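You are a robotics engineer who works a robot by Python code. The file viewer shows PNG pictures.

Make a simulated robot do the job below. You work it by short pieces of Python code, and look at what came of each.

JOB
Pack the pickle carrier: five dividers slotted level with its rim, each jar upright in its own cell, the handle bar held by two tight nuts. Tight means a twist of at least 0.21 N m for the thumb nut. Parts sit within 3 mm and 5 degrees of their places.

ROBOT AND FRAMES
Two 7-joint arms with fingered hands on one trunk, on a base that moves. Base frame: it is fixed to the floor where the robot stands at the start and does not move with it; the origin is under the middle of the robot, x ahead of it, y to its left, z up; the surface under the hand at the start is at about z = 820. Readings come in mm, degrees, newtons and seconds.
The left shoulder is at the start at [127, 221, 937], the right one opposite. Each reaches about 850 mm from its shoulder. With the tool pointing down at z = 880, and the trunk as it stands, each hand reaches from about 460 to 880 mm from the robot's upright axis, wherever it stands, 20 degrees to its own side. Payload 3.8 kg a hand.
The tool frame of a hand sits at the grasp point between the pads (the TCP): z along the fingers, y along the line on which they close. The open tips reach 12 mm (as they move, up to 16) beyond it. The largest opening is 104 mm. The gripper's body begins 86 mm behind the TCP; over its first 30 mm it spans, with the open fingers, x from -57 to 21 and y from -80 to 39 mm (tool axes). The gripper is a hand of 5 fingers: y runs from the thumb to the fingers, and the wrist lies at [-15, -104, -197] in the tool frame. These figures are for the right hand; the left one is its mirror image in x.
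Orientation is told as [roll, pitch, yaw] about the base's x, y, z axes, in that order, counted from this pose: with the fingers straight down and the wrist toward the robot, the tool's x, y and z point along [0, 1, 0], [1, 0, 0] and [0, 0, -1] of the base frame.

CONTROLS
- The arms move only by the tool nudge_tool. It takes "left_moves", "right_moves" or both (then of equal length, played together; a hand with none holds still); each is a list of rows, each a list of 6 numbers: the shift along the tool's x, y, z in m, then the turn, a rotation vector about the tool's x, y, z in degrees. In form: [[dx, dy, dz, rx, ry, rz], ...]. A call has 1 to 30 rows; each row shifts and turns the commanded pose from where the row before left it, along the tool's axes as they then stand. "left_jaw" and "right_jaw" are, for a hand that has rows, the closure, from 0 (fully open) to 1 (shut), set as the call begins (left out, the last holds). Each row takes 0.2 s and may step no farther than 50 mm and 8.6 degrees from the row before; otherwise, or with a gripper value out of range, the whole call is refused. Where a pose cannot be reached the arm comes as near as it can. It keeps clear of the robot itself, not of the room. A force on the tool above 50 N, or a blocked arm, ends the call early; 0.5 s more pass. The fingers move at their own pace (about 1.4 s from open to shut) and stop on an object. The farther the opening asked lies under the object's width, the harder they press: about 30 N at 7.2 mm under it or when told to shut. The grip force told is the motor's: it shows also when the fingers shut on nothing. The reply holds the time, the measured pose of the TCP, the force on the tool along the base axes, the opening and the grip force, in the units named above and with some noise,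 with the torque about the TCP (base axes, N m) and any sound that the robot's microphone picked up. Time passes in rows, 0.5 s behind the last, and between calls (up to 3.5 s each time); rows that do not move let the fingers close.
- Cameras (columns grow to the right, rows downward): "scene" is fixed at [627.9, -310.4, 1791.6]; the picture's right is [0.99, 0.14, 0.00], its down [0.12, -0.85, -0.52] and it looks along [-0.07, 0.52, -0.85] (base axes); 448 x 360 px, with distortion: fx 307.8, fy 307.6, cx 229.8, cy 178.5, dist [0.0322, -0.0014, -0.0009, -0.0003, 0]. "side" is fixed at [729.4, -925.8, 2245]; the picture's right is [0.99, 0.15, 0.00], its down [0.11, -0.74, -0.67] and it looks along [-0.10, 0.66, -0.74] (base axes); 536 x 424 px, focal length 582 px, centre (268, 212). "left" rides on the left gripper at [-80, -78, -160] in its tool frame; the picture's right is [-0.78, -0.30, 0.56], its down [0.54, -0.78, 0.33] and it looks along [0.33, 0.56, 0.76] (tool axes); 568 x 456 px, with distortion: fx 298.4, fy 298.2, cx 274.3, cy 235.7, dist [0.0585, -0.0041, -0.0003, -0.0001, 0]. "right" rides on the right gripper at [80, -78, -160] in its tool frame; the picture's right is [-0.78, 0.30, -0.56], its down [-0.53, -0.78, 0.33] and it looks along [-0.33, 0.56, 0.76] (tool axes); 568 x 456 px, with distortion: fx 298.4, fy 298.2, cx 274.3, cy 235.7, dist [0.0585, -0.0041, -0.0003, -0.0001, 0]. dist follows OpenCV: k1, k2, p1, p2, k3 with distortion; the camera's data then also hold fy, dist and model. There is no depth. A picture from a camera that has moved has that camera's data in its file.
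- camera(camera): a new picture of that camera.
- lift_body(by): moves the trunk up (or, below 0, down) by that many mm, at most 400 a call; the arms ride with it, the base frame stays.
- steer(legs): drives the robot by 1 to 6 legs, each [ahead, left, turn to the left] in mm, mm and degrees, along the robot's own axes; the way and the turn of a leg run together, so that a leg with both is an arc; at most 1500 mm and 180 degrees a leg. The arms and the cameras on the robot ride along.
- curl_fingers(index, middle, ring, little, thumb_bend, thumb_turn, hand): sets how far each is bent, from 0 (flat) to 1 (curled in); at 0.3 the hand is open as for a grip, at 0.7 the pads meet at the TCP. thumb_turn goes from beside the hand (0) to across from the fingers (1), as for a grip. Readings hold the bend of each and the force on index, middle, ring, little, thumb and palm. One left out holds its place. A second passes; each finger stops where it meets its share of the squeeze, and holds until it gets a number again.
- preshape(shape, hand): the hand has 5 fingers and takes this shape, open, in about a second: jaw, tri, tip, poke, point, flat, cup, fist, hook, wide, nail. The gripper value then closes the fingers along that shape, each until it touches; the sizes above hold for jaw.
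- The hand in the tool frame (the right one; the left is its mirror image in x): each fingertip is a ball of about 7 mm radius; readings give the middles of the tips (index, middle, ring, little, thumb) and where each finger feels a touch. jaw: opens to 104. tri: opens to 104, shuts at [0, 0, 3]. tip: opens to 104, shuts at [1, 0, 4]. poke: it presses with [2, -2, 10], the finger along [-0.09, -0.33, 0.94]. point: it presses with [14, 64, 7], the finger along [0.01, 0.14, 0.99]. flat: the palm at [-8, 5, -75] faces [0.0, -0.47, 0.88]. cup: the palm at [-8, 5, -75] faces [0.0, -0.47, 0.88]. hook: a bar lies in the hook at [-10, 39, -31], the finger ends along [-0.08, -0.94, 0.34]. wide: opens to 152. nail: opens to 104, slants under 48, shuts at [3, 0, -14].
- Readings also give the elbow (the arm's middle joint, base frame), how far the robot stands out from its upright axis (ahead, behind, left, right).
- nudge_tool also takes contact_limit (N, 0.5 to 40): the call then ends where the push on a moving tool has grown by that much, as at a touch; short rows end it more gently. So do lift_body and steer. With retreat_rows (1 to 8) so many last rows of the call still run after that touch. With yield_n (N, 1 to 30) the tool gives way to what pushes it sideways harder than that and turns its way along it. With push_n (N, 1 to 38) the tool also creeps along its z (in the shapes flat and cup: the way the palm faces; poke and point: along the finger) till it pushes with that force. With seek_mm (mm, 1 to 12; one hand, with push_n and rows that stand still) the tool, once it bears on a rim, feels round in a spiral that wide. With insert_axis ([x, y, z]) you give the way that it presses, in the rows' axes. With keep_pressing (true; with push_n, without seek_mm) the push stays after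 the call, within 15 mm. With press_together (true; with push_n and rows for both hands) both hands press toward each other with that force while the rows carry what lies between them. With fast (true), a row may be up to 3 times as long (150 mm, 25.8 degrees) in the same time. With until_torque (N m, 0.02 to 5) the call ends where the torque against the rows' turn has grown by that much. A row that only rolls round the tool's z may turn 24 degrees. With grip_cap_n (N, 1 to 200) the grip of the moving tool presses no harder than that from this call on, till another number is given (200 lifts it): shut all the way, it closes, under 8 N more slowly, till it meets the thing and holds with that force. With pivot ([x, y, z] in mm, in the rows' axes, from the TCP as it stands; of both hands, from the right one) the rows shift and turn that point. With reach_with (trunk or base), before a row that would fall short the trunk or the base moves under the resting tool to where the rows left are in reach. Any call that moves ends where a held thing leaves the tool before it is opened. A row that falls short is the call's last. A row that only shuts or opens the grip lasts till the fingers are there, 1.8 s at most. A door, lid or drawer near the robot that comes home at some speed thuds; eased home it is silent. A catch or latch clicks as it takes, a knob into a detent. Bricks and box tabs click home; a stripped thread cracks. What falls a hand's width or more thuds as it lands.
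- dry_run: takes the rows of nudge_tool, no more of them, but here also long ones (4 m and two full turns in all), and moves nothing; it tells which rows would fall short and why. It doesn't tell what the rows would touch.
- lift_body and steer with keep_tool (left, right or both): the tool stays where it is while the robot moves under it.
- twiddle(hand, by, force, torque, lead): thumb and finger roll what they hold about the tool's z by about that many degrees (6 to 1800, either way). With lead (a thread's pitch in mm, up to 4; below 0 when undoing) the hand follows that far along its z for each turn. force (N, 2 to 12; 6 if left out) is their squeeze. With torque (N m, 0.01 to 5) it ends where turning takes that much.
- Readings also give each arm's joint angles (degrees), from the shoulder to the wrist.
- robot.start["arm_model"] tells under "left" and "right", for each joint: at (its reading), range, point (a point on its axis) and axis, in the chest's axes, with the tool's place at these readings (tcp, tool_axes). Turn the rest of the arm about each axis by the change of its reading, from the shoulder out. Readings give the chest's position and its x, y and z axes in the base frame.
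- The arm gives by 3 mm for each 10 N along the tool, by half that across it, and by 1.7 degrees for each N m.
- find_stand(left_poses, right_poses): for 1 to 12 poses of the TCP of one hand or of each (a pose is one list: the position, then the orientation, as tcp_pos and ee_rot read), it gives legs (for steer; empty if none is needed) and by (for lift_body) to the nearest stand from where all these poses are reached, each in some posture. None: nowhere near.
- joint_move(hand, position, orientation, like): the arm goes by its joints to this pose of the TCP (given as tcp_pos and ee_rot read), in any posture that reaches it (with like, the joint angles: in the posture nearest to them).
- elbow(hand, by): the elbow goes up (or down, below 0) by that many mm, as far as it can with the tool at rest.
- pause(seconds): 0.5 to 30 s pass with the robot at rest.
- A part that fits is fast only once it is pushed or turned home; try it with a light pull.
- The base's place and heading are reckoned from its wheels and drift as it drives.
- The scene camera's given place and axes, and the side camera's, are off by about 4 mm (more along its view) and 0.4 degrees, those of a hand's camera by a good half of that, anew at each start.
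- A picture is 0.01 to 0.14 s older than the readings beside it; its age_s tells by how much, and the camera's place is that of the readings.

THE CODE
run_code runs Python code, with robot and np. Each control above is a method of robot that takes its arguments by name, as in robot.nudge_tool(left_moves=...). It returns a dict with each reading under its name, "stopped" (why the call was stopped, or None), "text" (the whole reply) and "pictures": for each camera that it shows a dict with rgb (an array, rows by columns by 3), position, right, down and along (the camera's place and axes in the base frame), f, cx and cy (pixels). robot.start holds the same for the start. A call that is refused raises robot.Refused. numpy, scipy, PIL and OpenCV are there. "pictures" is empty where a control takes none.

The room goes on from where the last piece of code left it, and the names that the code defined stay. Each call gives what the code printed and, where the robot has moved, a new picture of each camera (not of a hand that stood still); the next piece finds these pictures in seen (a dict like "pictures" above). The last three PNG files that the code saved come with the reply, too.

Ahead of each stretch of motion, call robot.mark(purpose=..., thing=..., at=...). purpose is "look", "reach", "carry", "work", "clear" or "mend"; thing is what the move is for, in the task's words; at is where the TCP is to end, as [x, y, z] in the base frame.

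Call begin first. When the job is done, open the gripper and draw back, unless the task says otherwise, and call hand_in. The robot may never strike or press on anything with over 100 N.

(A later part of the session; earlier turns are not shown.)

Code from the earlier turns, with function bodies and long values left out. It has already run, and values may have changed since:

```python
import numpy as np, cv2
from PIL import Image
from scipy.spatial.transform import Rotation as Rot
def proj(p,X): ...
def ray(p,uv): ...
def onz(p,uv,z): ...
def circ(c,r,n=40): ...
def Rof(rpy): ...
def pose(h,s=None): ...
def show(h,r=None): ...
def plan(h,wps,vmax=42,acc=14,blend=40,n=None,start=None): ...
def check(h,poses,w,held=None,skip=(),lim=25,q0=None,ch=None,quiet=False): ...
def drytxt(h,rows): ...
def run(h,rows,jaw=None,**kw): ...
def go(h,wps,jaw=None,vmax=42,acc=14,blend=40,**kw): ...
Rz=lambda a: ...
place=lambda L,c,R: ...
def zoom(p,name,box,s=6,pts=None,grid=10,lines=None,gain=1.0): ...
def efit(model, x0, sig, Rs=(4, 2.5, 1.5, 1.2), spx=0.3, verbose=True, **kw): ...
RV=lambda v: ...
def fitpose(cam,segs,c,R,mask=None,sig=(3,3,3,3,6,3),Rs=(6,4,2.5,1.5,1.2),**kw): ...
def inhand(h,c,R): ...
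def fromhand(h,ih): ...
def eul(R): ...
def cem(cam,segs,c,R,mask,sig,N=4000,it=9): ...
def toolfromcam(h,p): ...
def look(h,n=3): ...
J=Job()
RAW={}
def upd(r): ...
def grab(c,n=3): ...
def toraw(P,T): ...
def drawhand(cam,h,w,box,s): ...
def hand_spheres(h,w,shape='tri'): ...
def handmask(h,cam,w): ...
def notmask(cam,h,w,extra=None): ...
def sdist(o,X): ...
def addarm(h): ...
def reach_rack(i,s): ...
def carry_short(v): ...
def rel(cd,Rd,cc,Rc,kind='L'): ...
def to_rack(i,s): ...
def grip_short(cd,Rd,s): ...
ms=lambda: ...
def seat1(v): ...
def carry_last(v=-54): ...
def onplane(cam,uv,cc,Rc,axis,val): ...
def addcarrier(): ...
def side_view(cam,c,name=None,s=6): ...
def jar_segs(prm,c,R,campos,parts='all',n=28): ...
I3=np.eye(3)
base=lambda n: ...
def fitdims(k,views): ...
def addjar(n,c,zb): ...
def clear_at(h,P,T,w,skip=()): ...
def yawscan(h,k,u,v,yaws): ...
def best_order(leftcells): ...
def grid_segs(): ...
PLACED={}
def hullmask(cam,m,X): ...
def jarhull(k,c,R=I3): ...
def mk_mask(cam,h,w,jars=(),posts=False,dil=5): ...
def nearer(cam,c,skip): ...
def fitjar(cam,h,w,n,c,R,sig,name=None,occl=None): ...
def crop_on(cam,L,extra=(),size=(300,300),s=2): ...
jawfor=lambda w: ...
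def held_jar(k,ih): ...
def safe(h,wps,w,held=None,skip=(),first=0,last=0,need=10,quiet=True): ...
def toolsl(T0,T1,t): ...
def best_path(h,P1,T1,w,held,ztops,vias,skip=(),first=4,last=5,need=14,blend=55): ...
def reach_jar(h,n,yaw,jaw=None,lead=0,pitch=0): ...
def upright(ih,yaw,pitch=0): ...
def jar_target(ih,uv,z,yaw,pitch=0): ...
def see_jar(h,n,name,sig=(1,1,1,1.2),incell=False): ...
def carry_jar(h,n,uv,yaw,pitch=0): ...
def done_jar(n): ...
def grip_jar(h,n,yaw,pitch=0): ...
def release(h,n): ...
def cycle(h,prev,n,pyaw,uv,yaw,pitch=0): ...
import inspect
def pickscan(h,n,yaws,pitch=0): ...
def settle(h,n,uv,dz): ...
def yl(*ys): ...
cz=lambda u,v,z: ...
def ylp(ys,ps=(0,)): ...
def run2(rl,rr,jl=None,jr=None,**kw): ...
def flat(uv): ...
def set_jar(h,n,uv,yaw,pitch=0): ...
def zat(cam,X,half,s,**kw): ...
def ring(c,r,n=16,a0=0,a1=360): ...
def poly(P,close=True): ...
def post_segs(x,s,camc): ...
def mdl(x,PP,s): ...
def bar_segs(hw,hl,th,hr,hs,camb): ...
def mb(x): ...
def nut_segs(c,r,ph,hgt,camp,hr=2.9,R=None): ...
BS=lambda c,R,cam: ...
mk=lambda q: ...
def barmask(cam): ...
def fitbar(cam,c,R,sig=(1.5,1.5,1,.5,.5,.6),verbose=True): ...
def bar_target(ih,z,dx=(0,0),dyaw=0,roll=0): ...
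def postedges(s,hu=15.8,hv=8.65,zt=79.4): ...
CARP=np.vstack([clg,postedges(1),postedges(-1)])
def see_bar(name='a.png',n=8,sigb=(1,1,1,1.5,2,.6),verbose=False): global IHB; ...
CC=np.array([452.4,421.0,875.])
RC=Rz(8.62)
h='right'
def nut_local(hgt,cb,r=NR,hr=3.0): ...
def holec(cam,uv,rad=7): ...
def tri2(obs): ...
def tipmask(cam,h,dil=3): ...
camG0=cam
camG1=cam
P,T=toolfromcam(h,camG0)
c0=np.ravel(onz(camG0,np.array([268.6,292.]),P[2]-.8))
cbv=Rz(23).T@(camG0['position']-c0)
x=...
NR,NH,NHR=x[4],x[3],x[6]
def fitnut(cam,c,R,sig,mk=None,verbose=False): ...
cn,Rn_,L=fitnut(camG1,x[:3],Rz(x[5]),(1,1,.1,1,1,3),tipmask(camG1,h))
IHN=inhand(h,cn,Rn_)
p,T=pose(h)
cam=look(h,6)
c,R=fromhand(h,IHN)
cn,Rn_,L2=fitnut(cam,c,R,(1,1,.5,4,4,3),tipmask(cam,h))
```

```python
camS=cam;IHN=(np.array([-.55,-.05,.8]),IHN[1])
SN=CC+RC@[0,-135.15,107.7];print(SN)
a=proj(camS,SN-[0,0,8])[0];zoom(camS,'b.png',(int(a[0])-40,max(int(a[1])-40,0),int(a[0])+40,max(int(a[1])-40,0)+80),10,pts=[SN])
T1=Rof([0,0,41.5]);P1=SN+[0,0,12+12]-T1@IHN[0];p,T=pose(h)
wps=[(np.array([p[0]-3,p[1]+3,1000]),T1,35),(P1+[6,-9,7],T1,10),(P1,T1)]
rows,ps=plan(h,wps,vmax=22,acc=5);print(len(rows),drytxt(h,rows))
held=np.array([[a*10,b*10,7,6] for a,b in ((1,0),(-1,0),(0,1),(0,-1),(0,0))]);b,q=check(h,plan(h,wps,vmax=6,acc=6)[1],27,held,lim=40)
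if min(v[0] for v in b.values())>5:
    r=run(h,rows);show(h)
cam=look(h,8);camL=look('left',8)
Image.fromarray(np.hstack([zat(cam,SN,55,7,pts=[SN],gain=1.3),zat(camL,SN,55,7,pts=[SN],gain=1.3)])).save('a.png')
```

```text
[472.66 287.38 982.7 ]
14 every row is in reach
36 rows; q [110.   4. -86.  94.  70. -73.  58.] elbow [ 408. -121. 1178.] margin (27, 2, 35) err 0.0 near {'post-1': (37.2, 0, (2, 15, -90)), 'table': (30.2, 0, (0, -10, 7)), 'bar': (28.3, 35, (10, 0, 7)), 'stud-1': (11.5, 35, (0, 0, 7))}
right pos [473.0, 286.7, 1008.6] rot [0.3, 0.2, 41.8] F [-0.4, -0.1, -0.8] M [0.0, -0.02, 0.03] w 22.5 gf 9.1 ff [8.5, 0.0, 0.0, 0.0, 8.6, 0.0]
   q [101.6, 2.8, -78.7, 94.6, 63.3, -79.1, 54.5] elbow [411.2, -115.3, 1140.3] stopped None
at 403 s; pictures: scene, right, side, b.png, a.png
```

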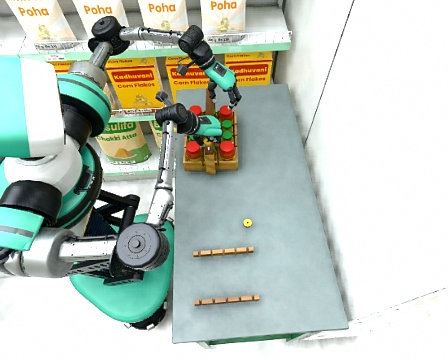

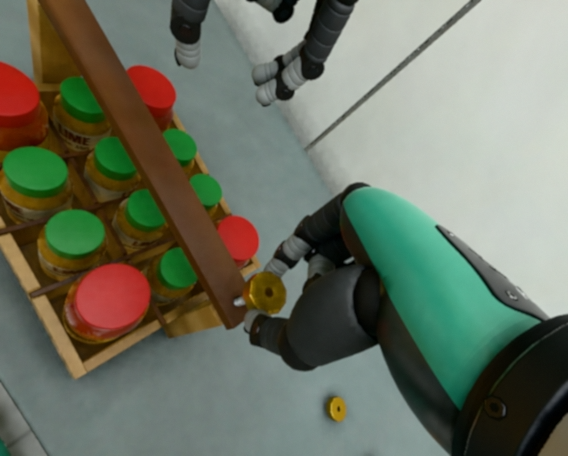

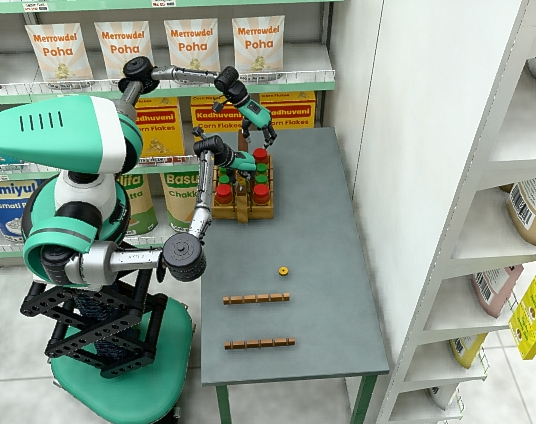

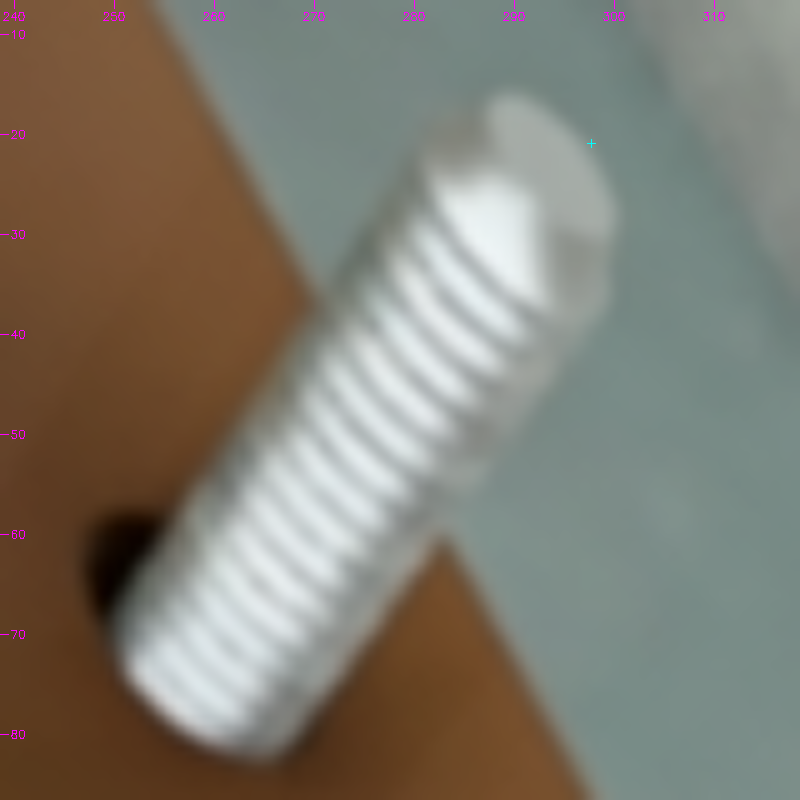

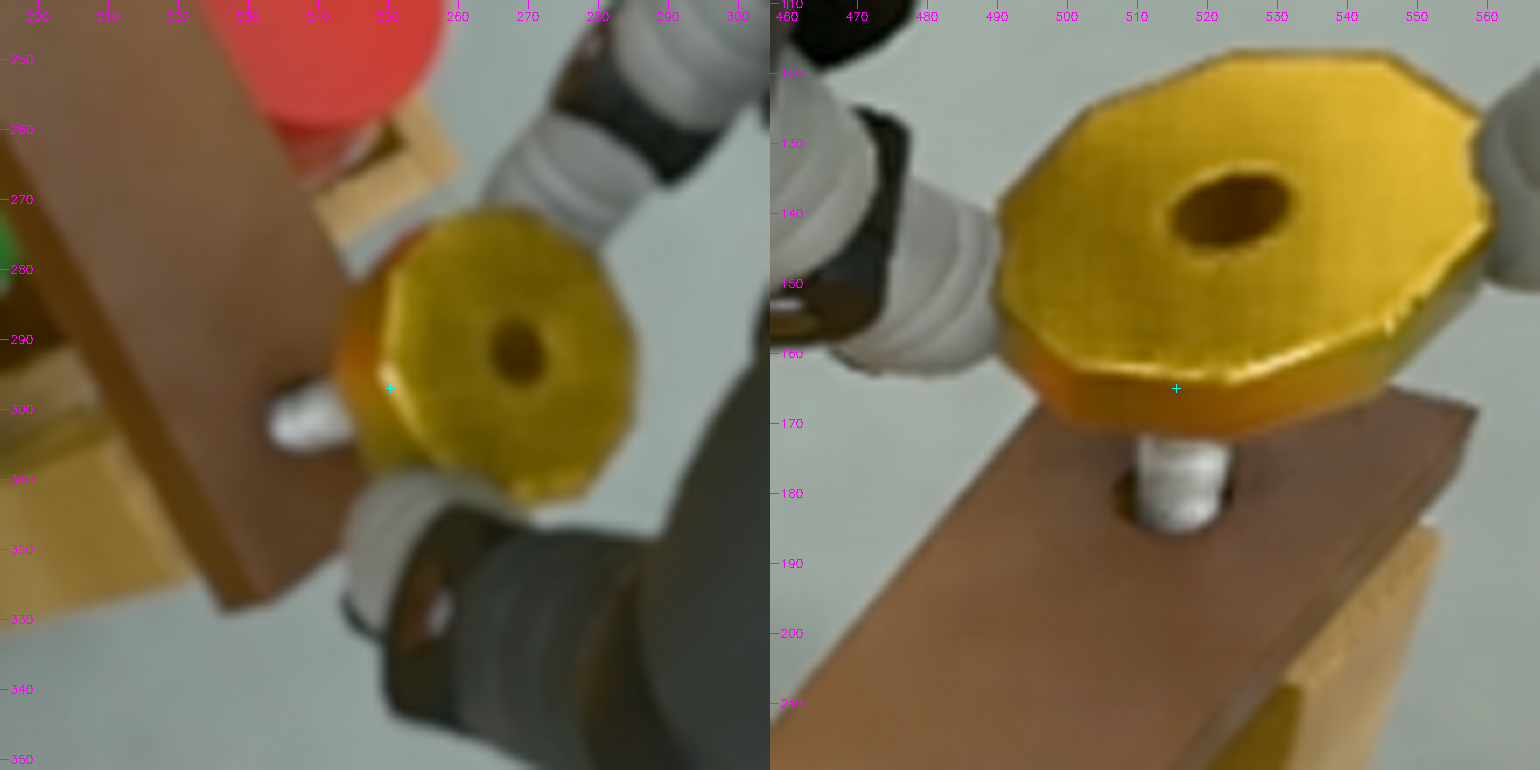

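```python
def carfit(cam,h,w,extra=None,cc=None,Rc=None):
    cc=CC if cc is None else cc;Rc=RC if Rc is None else Rc
    m=handmask(h,cam,w).astype(np.uint8)
    hullmask(cam,m,np.array([[a,b,z] for a in (-15,15) for b in np.linspace(-151,151,9) for z in (79.4,91.2)])@RC.T+CC)
    for nn,x in PLACED.items(): hullmask(cam,m,jarhull(nn[0],x,I3))
    if extra is not None:
        for X in extra: hullmask(cam,m,X)
    m=cv2.dilate(m,np.ones((5,5),np.uint8));mk=lambda q:m[int(round(q[1])),int(round(q[0]))]==0
    c0,R0=cem(cam,CARP,cc,Rc,mk,[1.5,1.5,1.5,.2,.2,.3],N=2000,it=8)
    return fitpose(cam,CARP,c0,R0,mk,sig=(1.5,1.5,1.5,.3,.3,.3),Rs=(1.5,1.2,1.0),verbose=True,test=None)
def nuthull(c): return np.vstack([circ(c+[0,0,z],24,10) for z in (6,-12)])
def studlines(s,cc,Rc,cam):
    S=post_segs([0,135.15,91.1,0,0,107.7,3,2.2],s,Rc.T@(cam['position']-cc))[4:]
    return list(place(np.vstack([S,ring([0,s*135.15,91.1],3,10)]),cc,Rc))
cn,_=fromhand(h,IHN)
cR_,RR_=carfit(cam,'right',24,[nuthull(cn)]);cL_,RL_=carfit(camL,'left',43,[nuthull(cn)]);print(cR_,eul(RR_),cL_,eul(RL_))
uR=holec(cam,(268.8,292.2),6);uL=holec(camL,(523.3,139.6),8);print(uR,uL)
def rayc(cam,uv,cc,Rc): return Rc.T@(cam['position']-cc),Rc.T@ray(cam,np.array(uv,float))[0]
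def meet(rays):
    A=np.zeros((3,3));b=np.zeros(3)
    for o,d in rays: M=np.eye(3)-np.outer(d,d);A+=M;b+=M@o
    X=np.linalg.solve(A,b);return X,[round(float(np.linalg.norm(np.cross(X-o,d))),2) for o,d in rays]
print('two cams',meet([rayc(cam,uR,cR_,RR_),rayc(camL,uL,cL_,RL_)]),'right only',RR_.T@(cn-cR_))
Image.fromarray(np.hstack([zat(c,SN,55,7,lines=studlines(-1,cc,Rc,c)+list(place(CARP,cc,Rc)),gain=1.3) for c,cc,Rc in ((cam,cR_,RR_),(camL,cL_,RL_))])).save('a.png')
```

```text
n [429] mad px 0.15 x [0.08 0.1  0.19 0.04 0.24 0.08] sd [0.02 0.03 0.11 0.05 0.05 0.01]
n [580] mad px 0.18 x [ 0.    0.12 -0.01 -0.01 -0.02  0.03] sd [0.02 0.02 0.09 0.07 0.04 0.01]
[452.02 421.37 873.37] [0.17 0.23 8.7 ] [451.27 420.86 874.84] [-0.02  0.04  8.6 ]
[268.43 291.97] [522.67 140.21]
two cams (array([  -0.39, -136.17,  132.78]), [0.16, 0.16]) right only [  -0.84 -136.01  133.04]
at 403 s; pictures: a.png
```

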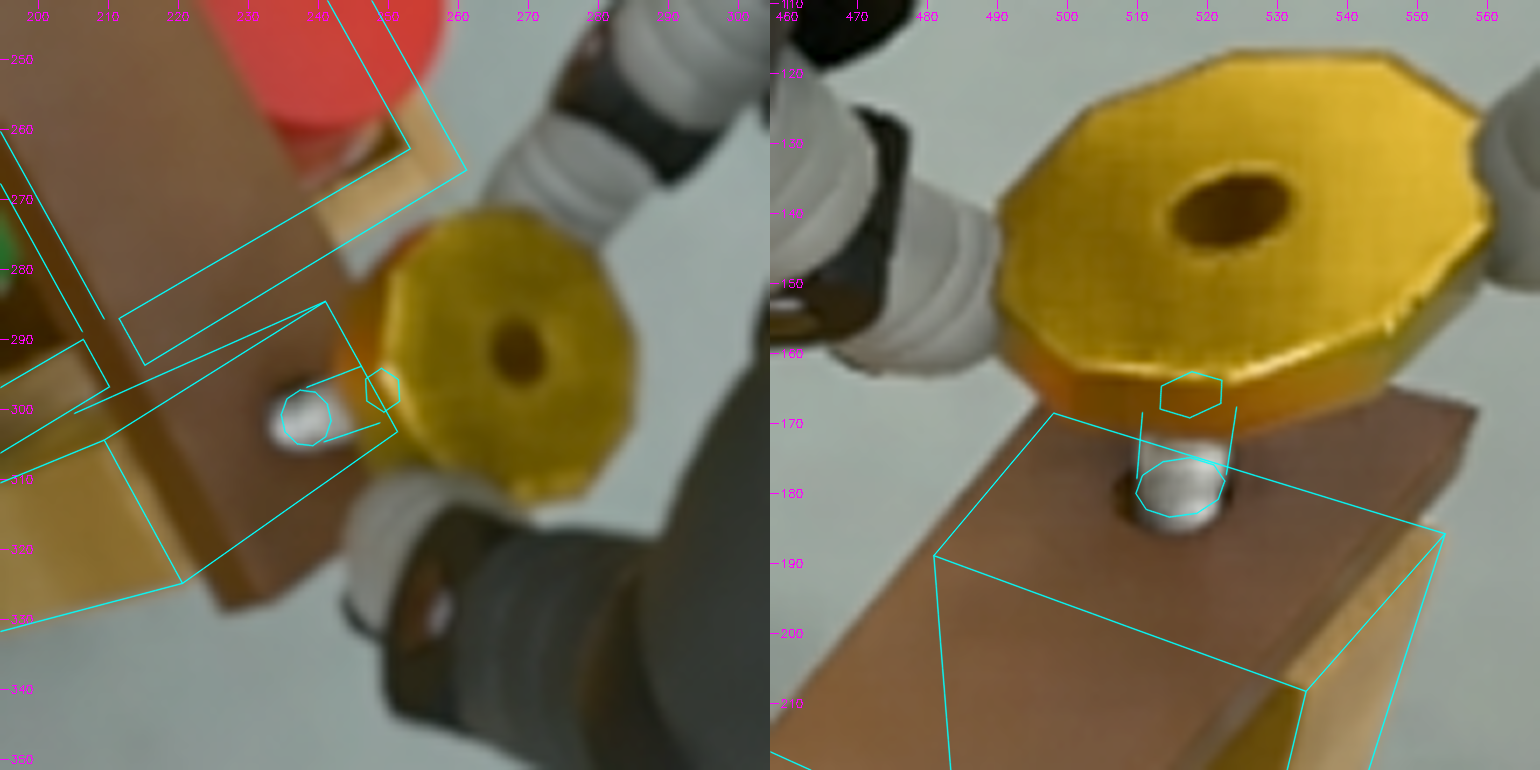

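```python
def see_nut(guess,s=-1,name='a.png',wR=24,wL=43):
    cam=look('right',6);camL=look('left',6);cn=CC+RC@guess
    cR_,RR_=carfit(cam,'right',wR,[nuthull(cn)],J.cR,J.RR);cL_,RL_=carfit(camL,'left',wL,[nuthull(cn)],J.cL,J.RL);J.cR,J.RR,J.cL,J.RL=cR_,RR_,cL_,RL_
    uR=proj(cam,cR_+RR_@guess)[0];uL=proj(camL,cL_+RL_@guess)[0]
    for k in range(2): uR=holec(cam,uR,6);uL=holec(camL,uL,8)
    X,res=meet([rayc(cam,uR,cR_,RR_),rayc(camL,uL,cL_,RL_)]);print('nut top',X-[0,s*135.15,107.7],res,uR,uL)
    S=CC+RC@[0,s*135.15,105]
    Image.fromarray(np.hstack([zat(c,S,50,8,lines=studlines(s,cc,Rc,c),pts=[cc+Rc@X],gain=1.3) for c,cc,Rc in ((cam,cR_,RR_),(camL,cL_,RL_))])).save(name)
    J.X=X;J.cam,J.camL=cam,camL;return X
J.cR,J.RR,J.cL,J.RL=cR_,RR_,cL_,RL_
p,T=pose(h);d=RC@np.array([.3,1.0,-11.5]);T1=Rof([0,0,41.8])
r=go(h,[(p+d,T1)],vmax=4,acc=3);show(h)
X=see_nut(np.array([0,-135.15,121.3]))
```

```text
right pos [473.0, 288.4, 996.6] rot [-0.4, -0.1, 41.9] F [-0.1, -0.4, -1.1] M [-0.03, 0.01, 0.01] w 22.5 gf 8.6 ff [8.4, 0.0, 0.0, 0.0, 8.4, 0.0]
   q [100.9, 2.5, -79.9, 94.6, 61.9, -78.5, 54.9] elbow [410.9, -115.6, 1137.0] stopped None
n [442] mad px 0.13 x [-0.02 -0.03  0.61 -0.07  0.27  0.06] sd [0.02 0.02 0.1  0.05 0.05 0.01]
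n [566] mad px 0.17 x [ 0.05  0.06 -0.06  0.03  0.    0.02] sd [0.02 0.02 0.09 0.07 0.04 0.01]
nut top [ 1.18 -0.04 12.53] [0.16, 0.16] [268.3  292.25] [516.53 153.36]
at 404 s; pictures: scene, right, side, a.png
```

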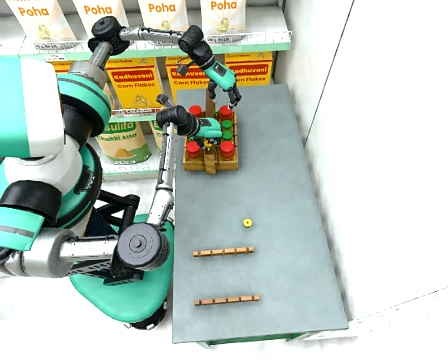

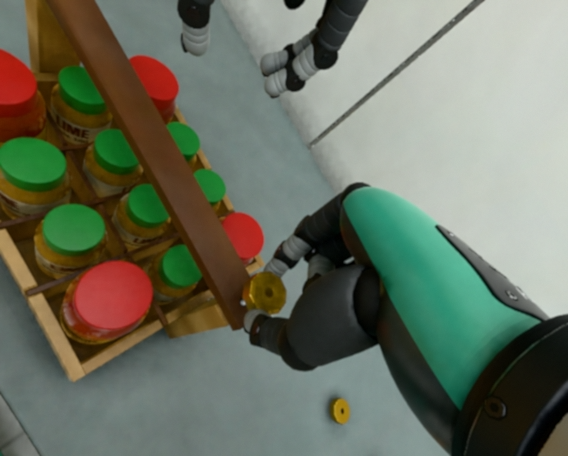

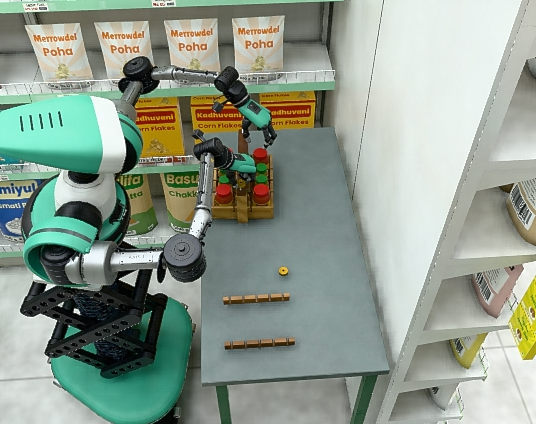

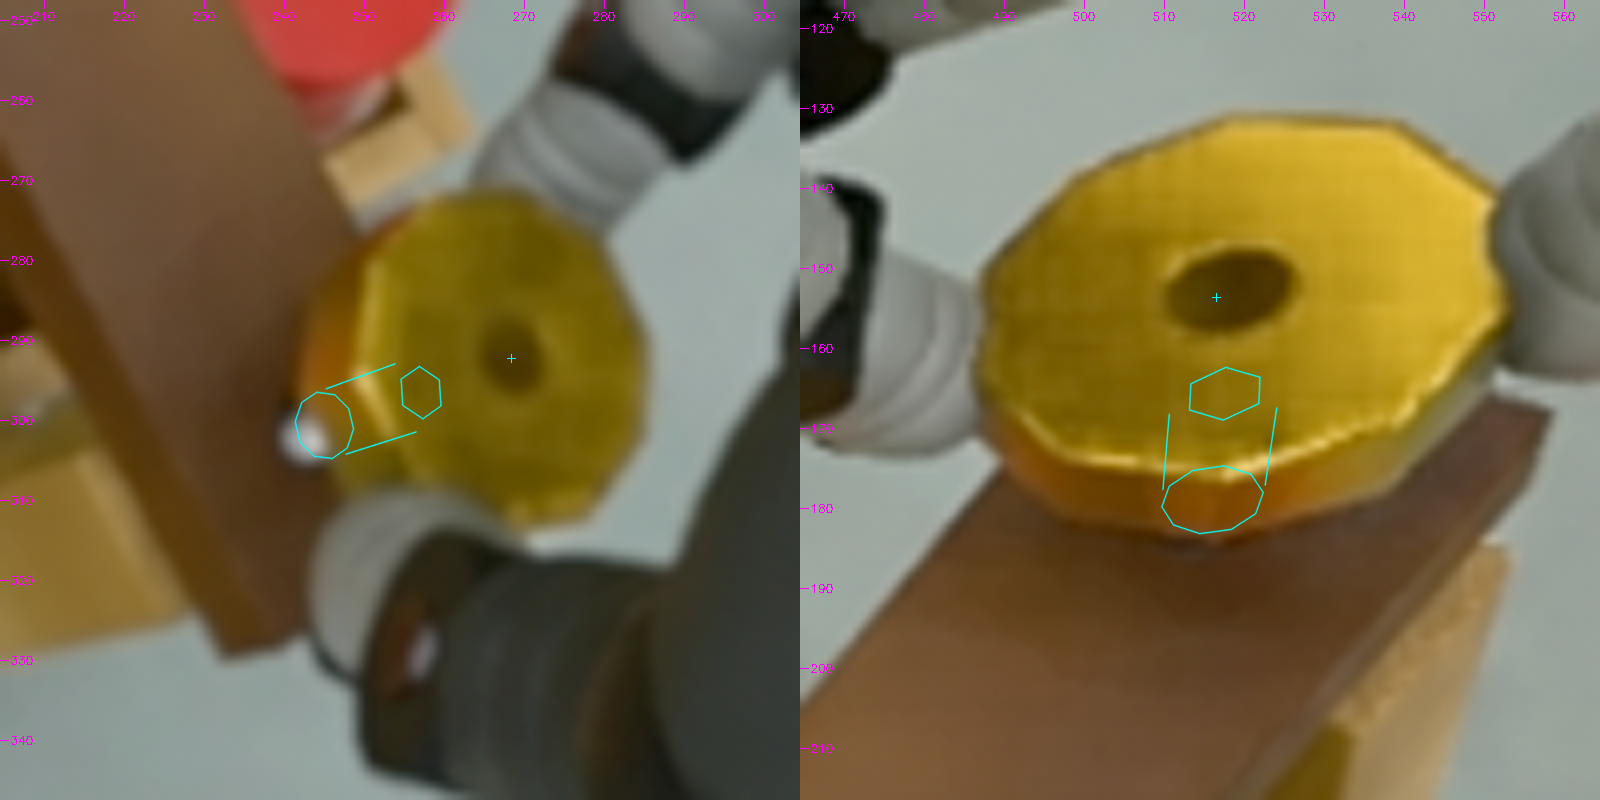

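```python
def holec2(cam,X):
    X=np.array(X,float);x=efit(lambda x:[(cam,ring(X+[x[0],x[1],0],x[2],9))],[0,0,3.1],[2,2,.3],Rs=(4,3,2,1.5),test=None,trim=.2,step=1.,verbose=False)
    return proj(cam,X+[x[0],x[1],0])[0]
src=inspect.getsource(see_nut).replace("for k in range(2): uR=holec(cam,uR,6);uL=holec(camL,uL,8)","uR=holec2(cam,cR_+RR_@guess);uL=holec2(camL,cL_+RL_@guess)");exec(src);SEE_SRC=src
X=see_nut(J.X)
```

```text
n [445] mad px 0.13 x [ 0.02 -0.11  0.61 -0.02  0.04  0.03] sd [0.02 0.02 0.09 0.05 0.05 0.01]
n [571] mad px 0.17 x [ 0.02  0.11 -0.05 -0.06 -0.08  0.04] sd [0.02 0.02 0.09 0.07 0.04 0.01]
nut top [ 0.19  0.35 14.36] [0.12, 0.12] [268.58 291.98] [518.22 152.87]
at 404 s; pictures: a.png
```

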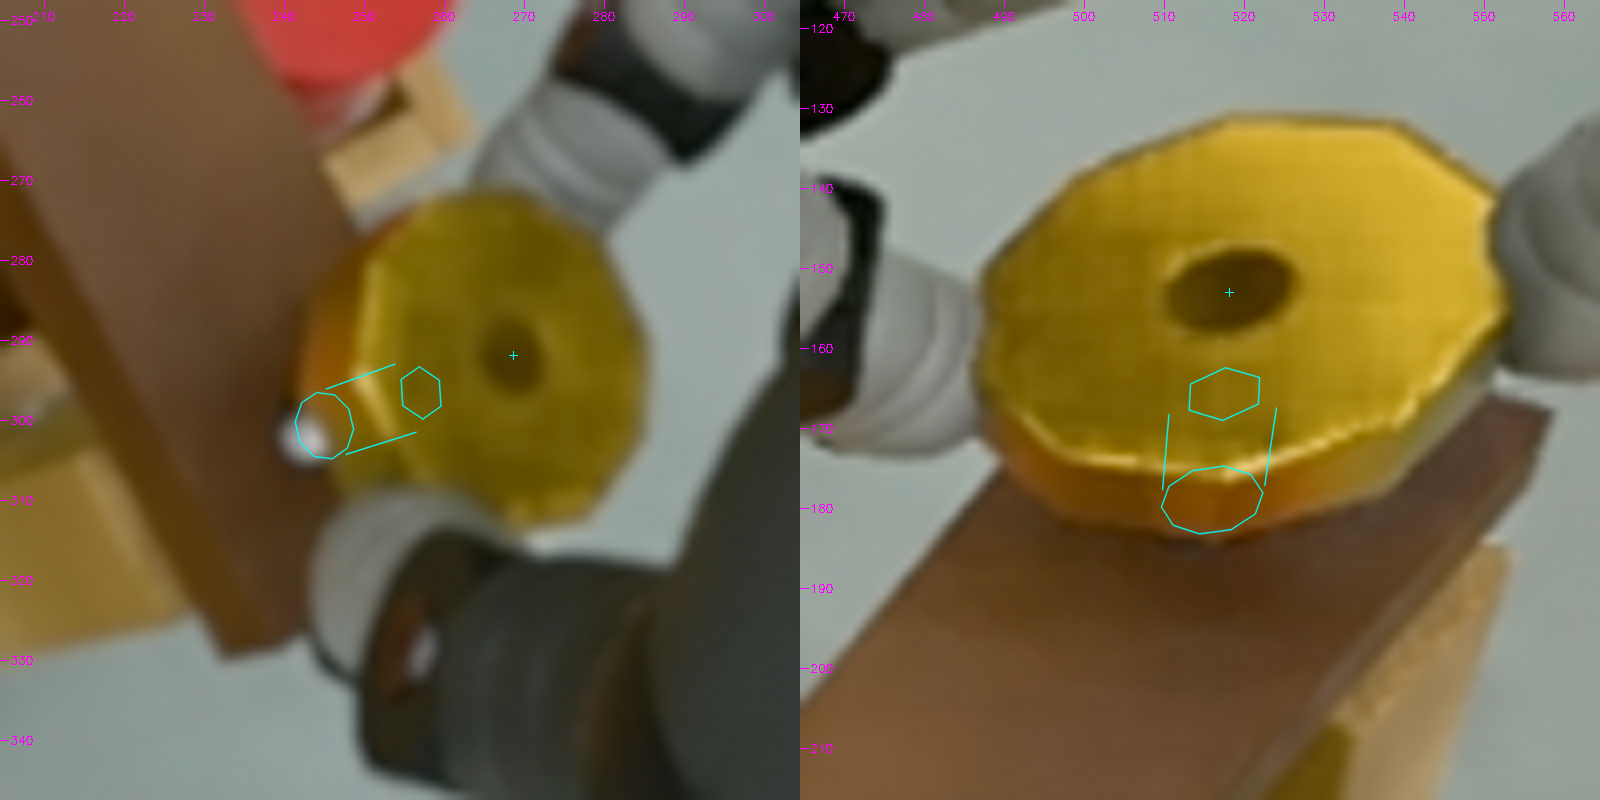

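```python
p,T=pose(h)
r=go(h,[(p+RC@np.array([-.2,-.3,-9]),T)],vmax=1.5,acc=1.5,contact_limit=2.5);show(h);print(RAW['right_fingertips'],RAW.get('right_touch'))
dz=pose(h)[0][2]-p[2];X=see_nut(J.X+[0,0,dz])
```

```text
right pos [472.5, 289.2, 987.9] rot [-0.4, -0.1, 41.9] F [0.9, -0.5, -0.2] M [0.03, 0.01, -0.02] w 22.6 gf 9.2 ff [8.5, 0.0, 0.0, 0.0, 8.9, 0.0]
   q [100.2, 2.6, -80.6, 95.0, 61.0, -78.0, 55.4] elbow [411.0, -118.2, 1131.0] stopped None
[[0.4, 17.4, 4.8], [-8.1, -1.5, -58.4], [-24.8, -4.1, -64.7], [-37.0, -5.7, -69.7], [-0.2, -20.1, 3.7]] [[-0.1, 13.1, 4.5], None, None, None, [-0.6, -13.3, 2.8]]
n [452] mad px 0.17 x [-0.06 -0.05  0.56 -0.1   0.23  0.07] sd [0.02 0.02 0.09 0.04 0.05 0.01]
n [557] mad px 0.18 x [ 0.03  0.18 -0.12 -0.15 -0.05  0.01] sd [0.02 0.03 0.09 0.08 0.05 0.02]
nut top [-0.21  0.43  6.08] [0.3, 0.3] [268.56 292.04] [517.85 161.09]
at 406 s; pictures: scene, right, side, a.png
```

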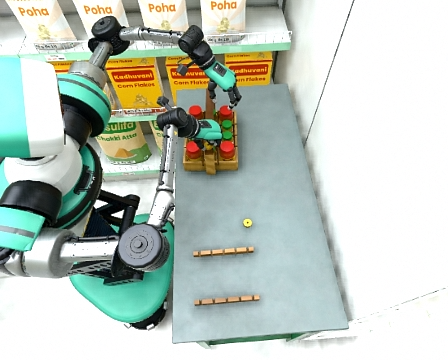

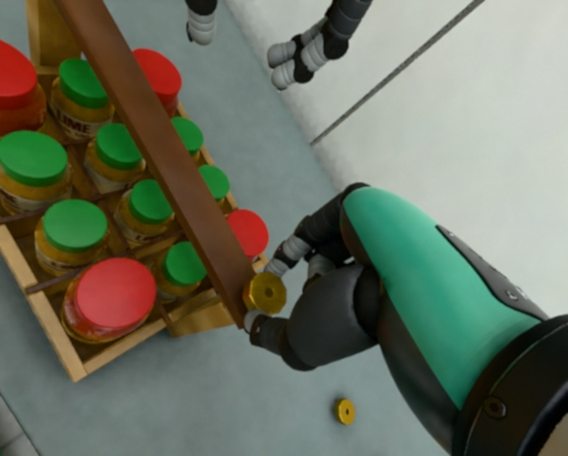

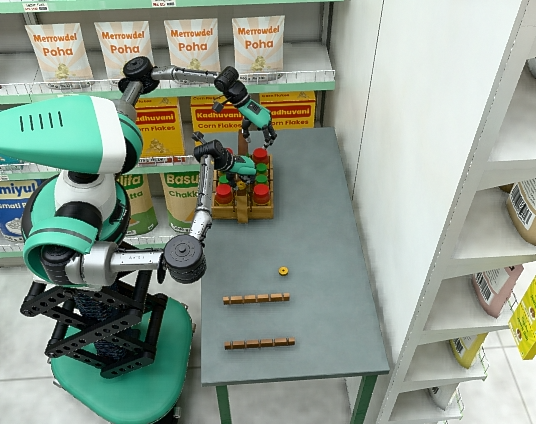

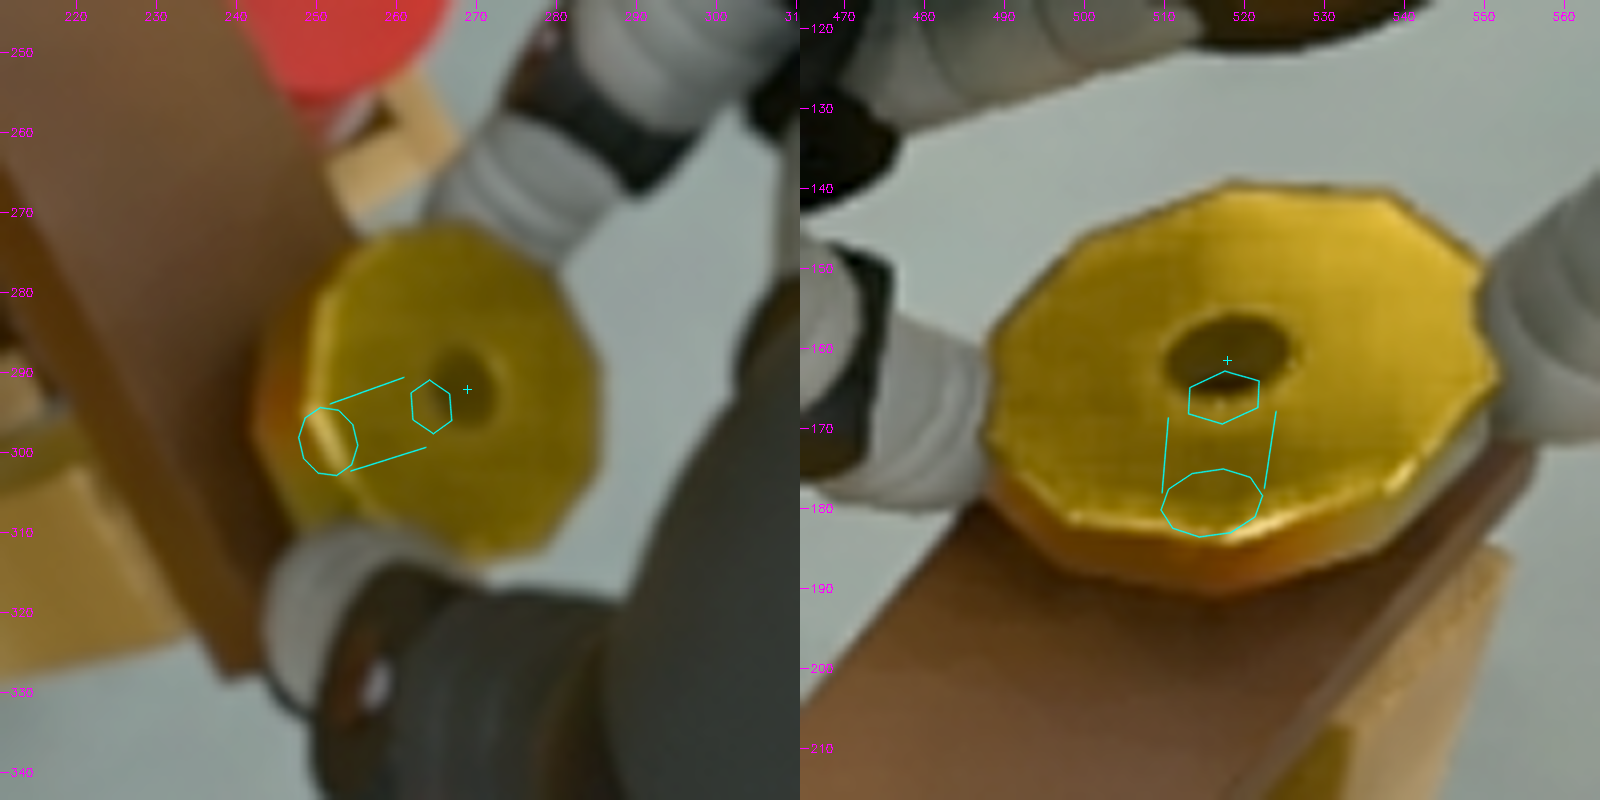

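```python
p,T=pose(h)
r=go(h,[(p+RC@np.array([.1,-.3,-6]),T)],vmax=1.2,acc=1.2,contact_limit=2.5);show(h);print(RAW['right_fingertips'],RAW.get('right_touch'))
dz=pose(h)[0][2]-p[2];X=see_nut(J.X+[0,0,dz])
```

```text
right pos [473.0, 287.8, 983.9] rot [-0.4, -0.1, 41.9] F [-0.7, -0.9, 0.6] M [0.01, 0.02, -0.03] w 22.6 gf 8.8 ff [8.3, 0.1, 0.0, 0.1, 9.5, 0.0]
   q [99.6, 2.8, -81.0, 95.2, 60.4, -77.6, 55.5] elbow [411.0, -114.7, 1128.2] stopped None
[[0.4, 17.4, 4.8], [-8.1, -1.5, -58.4], [-24.8, -4.1, -64.7], [-37.0, -5.7, -69.7], [-0.2, -20.1, 3.7]] [[0.5, 12.2, 3.4], None, None, None, [0.2, -13.9, 2.9]]
n [456] mad px 0.13 x [ 0.06  0.05  0.19 -0.05 -0.07  0.02] sd [0.02 0.02 0.09 0.04 0.05 0.01]
n [556] mad px 0.17 x [ 0.01  0.05  0.12  0.03 -0.04  0.03] sd [0.02 0.02 0.09 0.08 0.05 0.01]
nut top [-0.   -0.11  0.55] [0.33, 0.33] [268.9  292.55] [517.24 166.03]
at 407 s; pictures: scene, right, side, a.png
```

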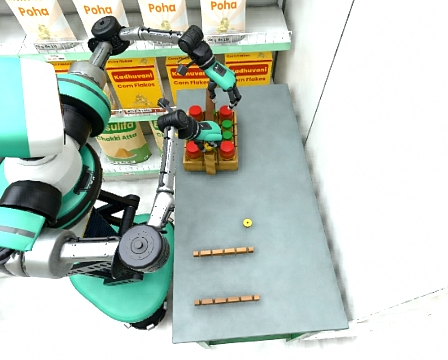

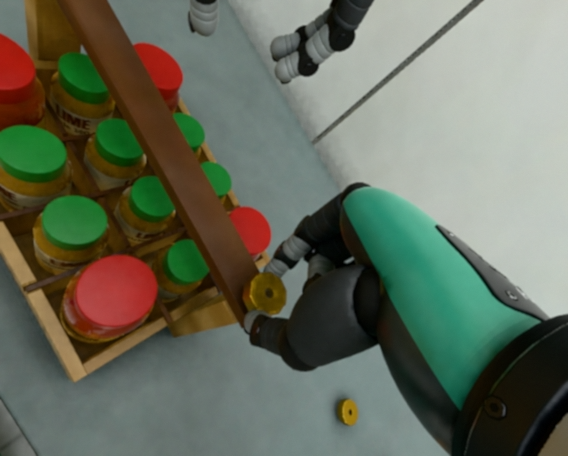

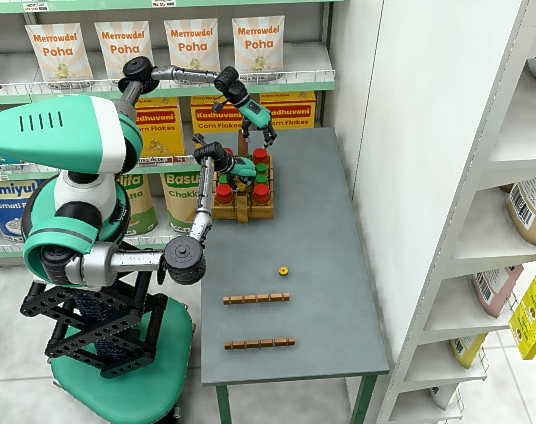

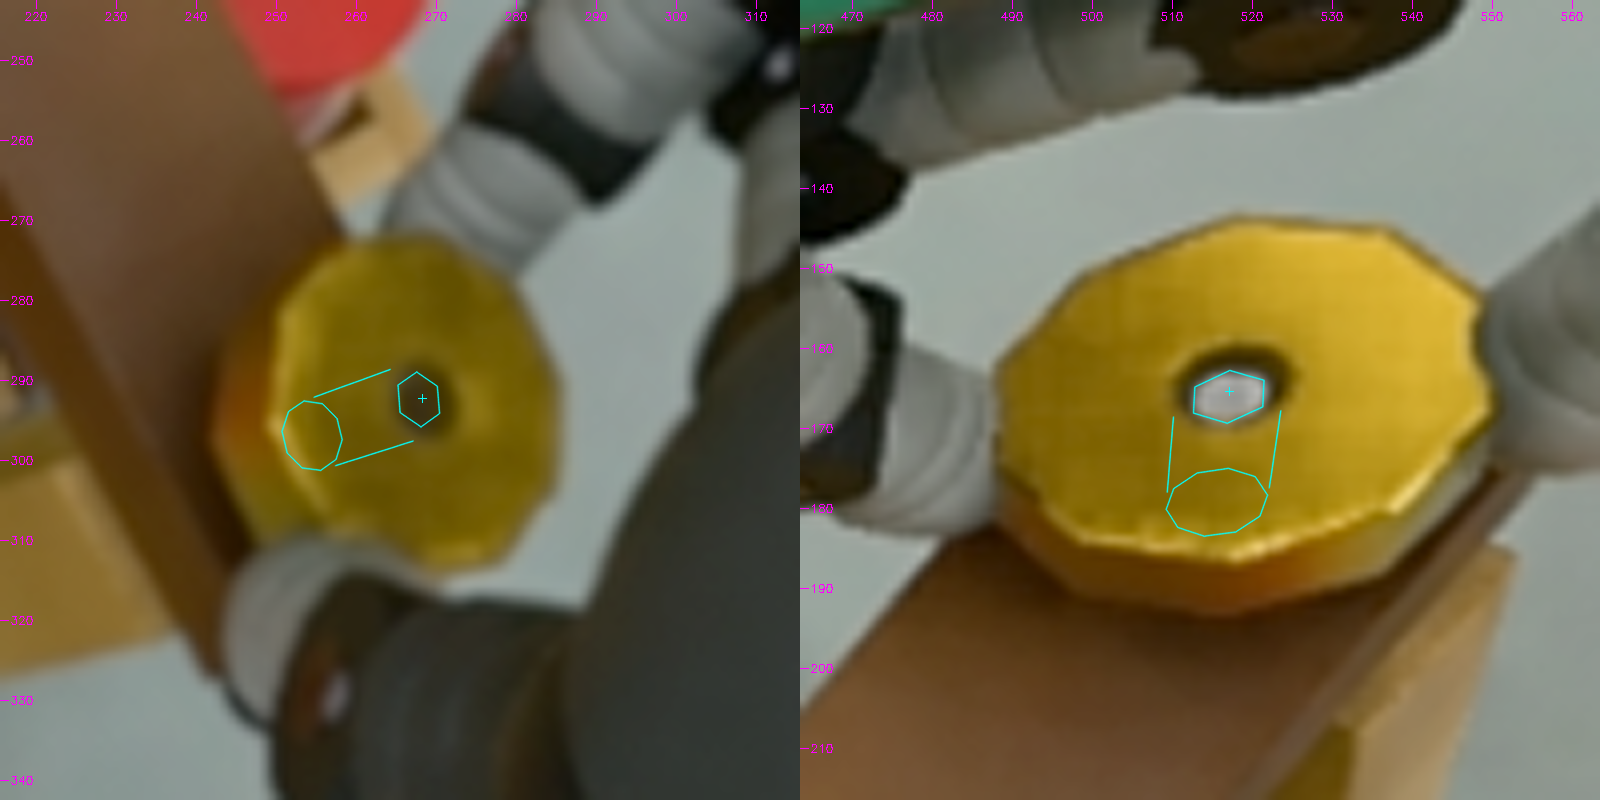

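```python
p,T=pose(h)
r=go(h,[(p+np.array([0,0,-6]),T)],vmax=1.0,acc=1.0,contact_limit=2.5);show(h);print(RAW['right_fingertips'],RAW.get('right_touch'))
cam=look('right',6);camL=look('left',6);print(pose(h)[0]-p)
S=CC+RC@[0,-135.15,103]
Image.fromarray(np.hstack([zat(c,S,50,8,lines=studlines(-1,cc,Rc,c),gain=1.3) for c,cc,Rc in ((cam,J.cR,J.RR),(camL,J.cL,J.RL))])).save('a.png')
```

```text
STOPPED stopped in row 4 (right hand): the force on the tool changed by as much as was asked; the commanded pose now lies on the row's line, as far along as the tool got
right pos [473.4, 287.6, 984.0] rot [-0.4, -0.1, 41.9] F [-1.2, -0.3, 0.1] M [-0.01, -0.01, 0.03] w 22.6 gf 9.3 ff [8.2, 0.1, 0.1, 0.0, 8.7, 0.0]
   q [99.6, 2.9, -80.9, 95.2, 60.5, -77.6, 55.3] elbow [411.0, -114.7, 1128.2] stopped stopped in row 4 (right hand): the force on the tool changed by as much as was asked; the commanded pose now lies on the row's line, as far along as the tool got
[[0.4, 17.4, 4.8], [-8.1, -1.5, -58.4], [-24.8, -4.1, -64.7], [-37.0, -5.7, -69.7], [1.7, -20.2, 2.9]] [[-0.3, 12.1, 3.4], None, None, None, [1.6, -14.2, 2.8]]
[ 0.45 -0.23  0.06]
at 409 s; pictures: scene, side, a.png
```

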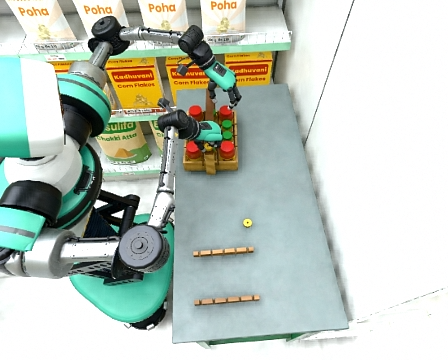

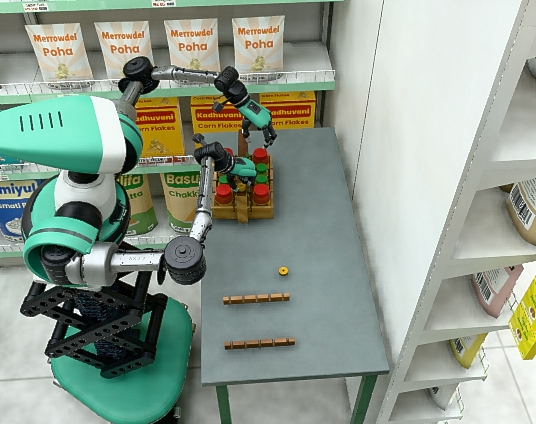

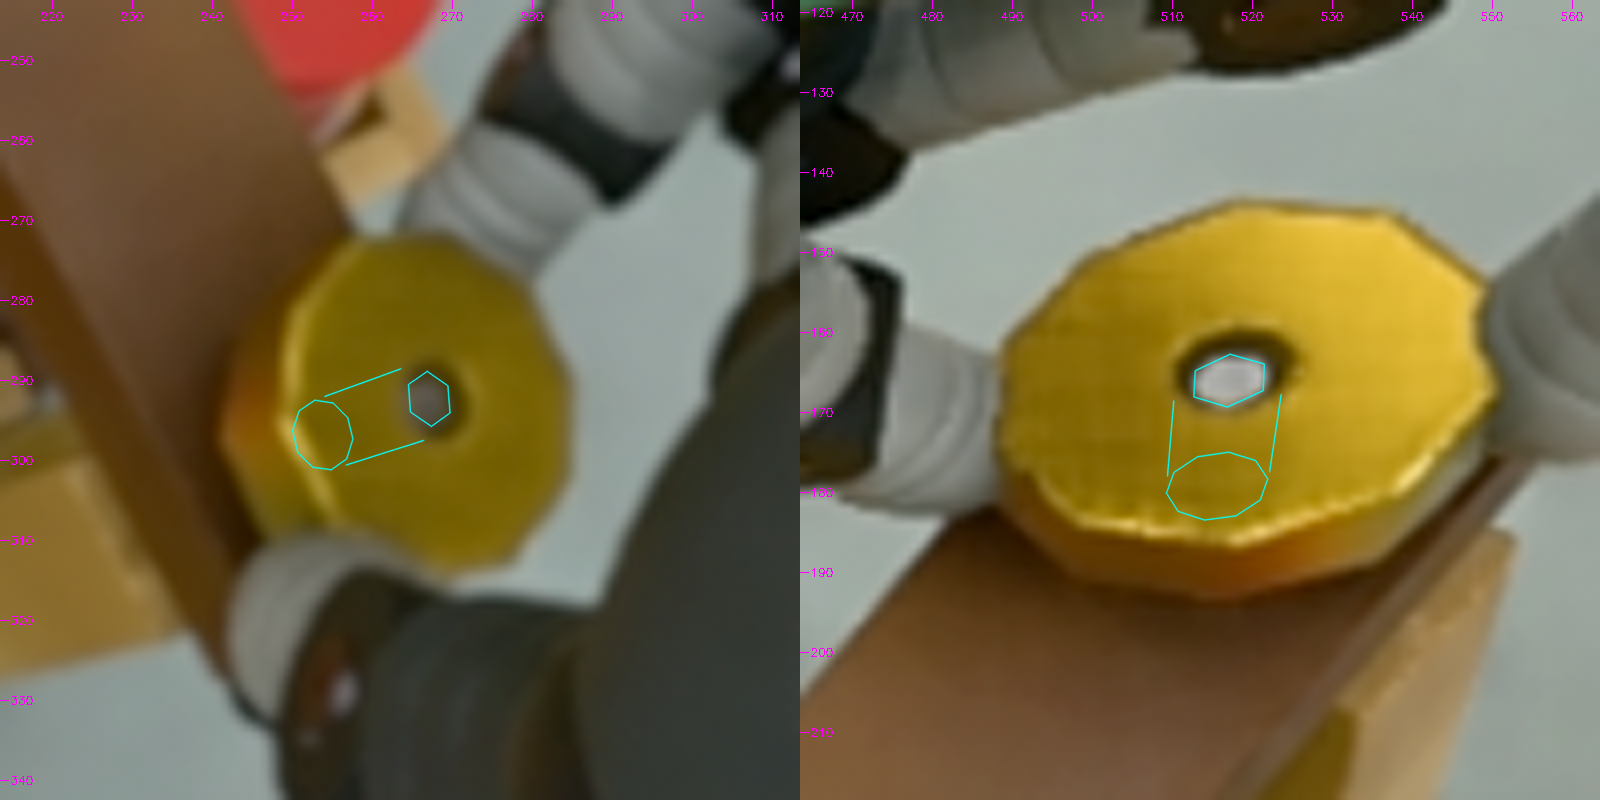

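```python
robot.mark(purpose='work',thing='thumb nut',at=(pose(h)[0]-[0,0,5]).round().tolist())
camT0=camL;p0=pose(h)[0]
r=upd(robot.twiddle(hand='right',by=360,force=6,torque=0.3,lead=1.0));print(r['text'][:900]);show(h);print(RAW['right_fingertips'])
cam=look('right',6);camL=look('left',6);print(pose(h)[0]-p0)
Image.fromarray(np.hstack([zat(c,S,50,8,lines=studlines(-1,cc,Rc,c),gain=1.3) for c,cc,Rc in ((cam,J.cR,J.RR),(camL,J.cL,J.RL))])).save('a.png')
```

```text
t: 429.3
left_tcp_pos: [502.1, 437.9, 1028.8]
left_ee_rot: [-0.3, 0.1, -15.1]
left_wrist_force: [-0.3, 0.8, -0.4]
left_moment: [-0.02, -0.02, -0.01]
left_grip_width: 43.0
left_grip_force: 0.2
left_shape: tri
left_bend: [0.53, 0.54, 0.95, 0.96, 0.53, 1.0]
left_finger forces: [0.1, 0.1, 0.0, 0.0, 0.1, 0.0]
left_fingertips: [[-8.5, 27.8, 3.7], [8.8, 27.5, 2.8], [25.5, -6.9, -55.2], [35.6, -8.4, -62.0], [-0.2, -30.0, 2.7]]
left_joint angles: [-9.9, 92.1, 36.2, 115.4, 94.0, -67.7, 8.9]
left_elbow: [103.9, 580.6, 1142.7]
right_tcp_pos: [475.9, 286.5, 981.4]
right_ee_rot: [-0.4, -0.1, 41.7]
right_wrist_force: [-0.3, -1.2, -0.6]
right_moment: [0.03, 0.07, 0.02]
right_grip_width: 29.7
right_grip_force: 0.1
right_shape: tip
right_bend: [0.59, 0.95, 0.97, 0.98, 0.6, 1.0]
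right_finger forces: [0.1, 0.1, 0.0, 0.1, 0.0, 0.1]
right_fingertips: [[5.9, 20.1, 4.1], [-8.5, -2.5, -51.0], [-24.9, -5.0, -58.8
right pos [473.0, 288.3, 981.4] rot [-0.4, -0.1, 41.8] F [-0.3, -1.2, -0.6] M [0.03, 0.07, 0.02] w 29.7 gf 0.1 ff [0.1, 0.1, 0.0, 0.1, 0.0, 0.1]
   q [99.4, 2.8, -81.1, 95.2, 60.2, -77.5, 55.5] elbow [413.4, -117.5, 1126.9] stopped None
[[5.9, 20.1, 4.1], [-8.5, -2.5, -51.0], [-24.9, -5.0, -58.8], [-37.0, -6.6, -65.0], [-5.1, -23.4, 2.5]]
[ 0.21  1.03 -1.66]
at 429 s; pictures: scene, right, side, a.png
```

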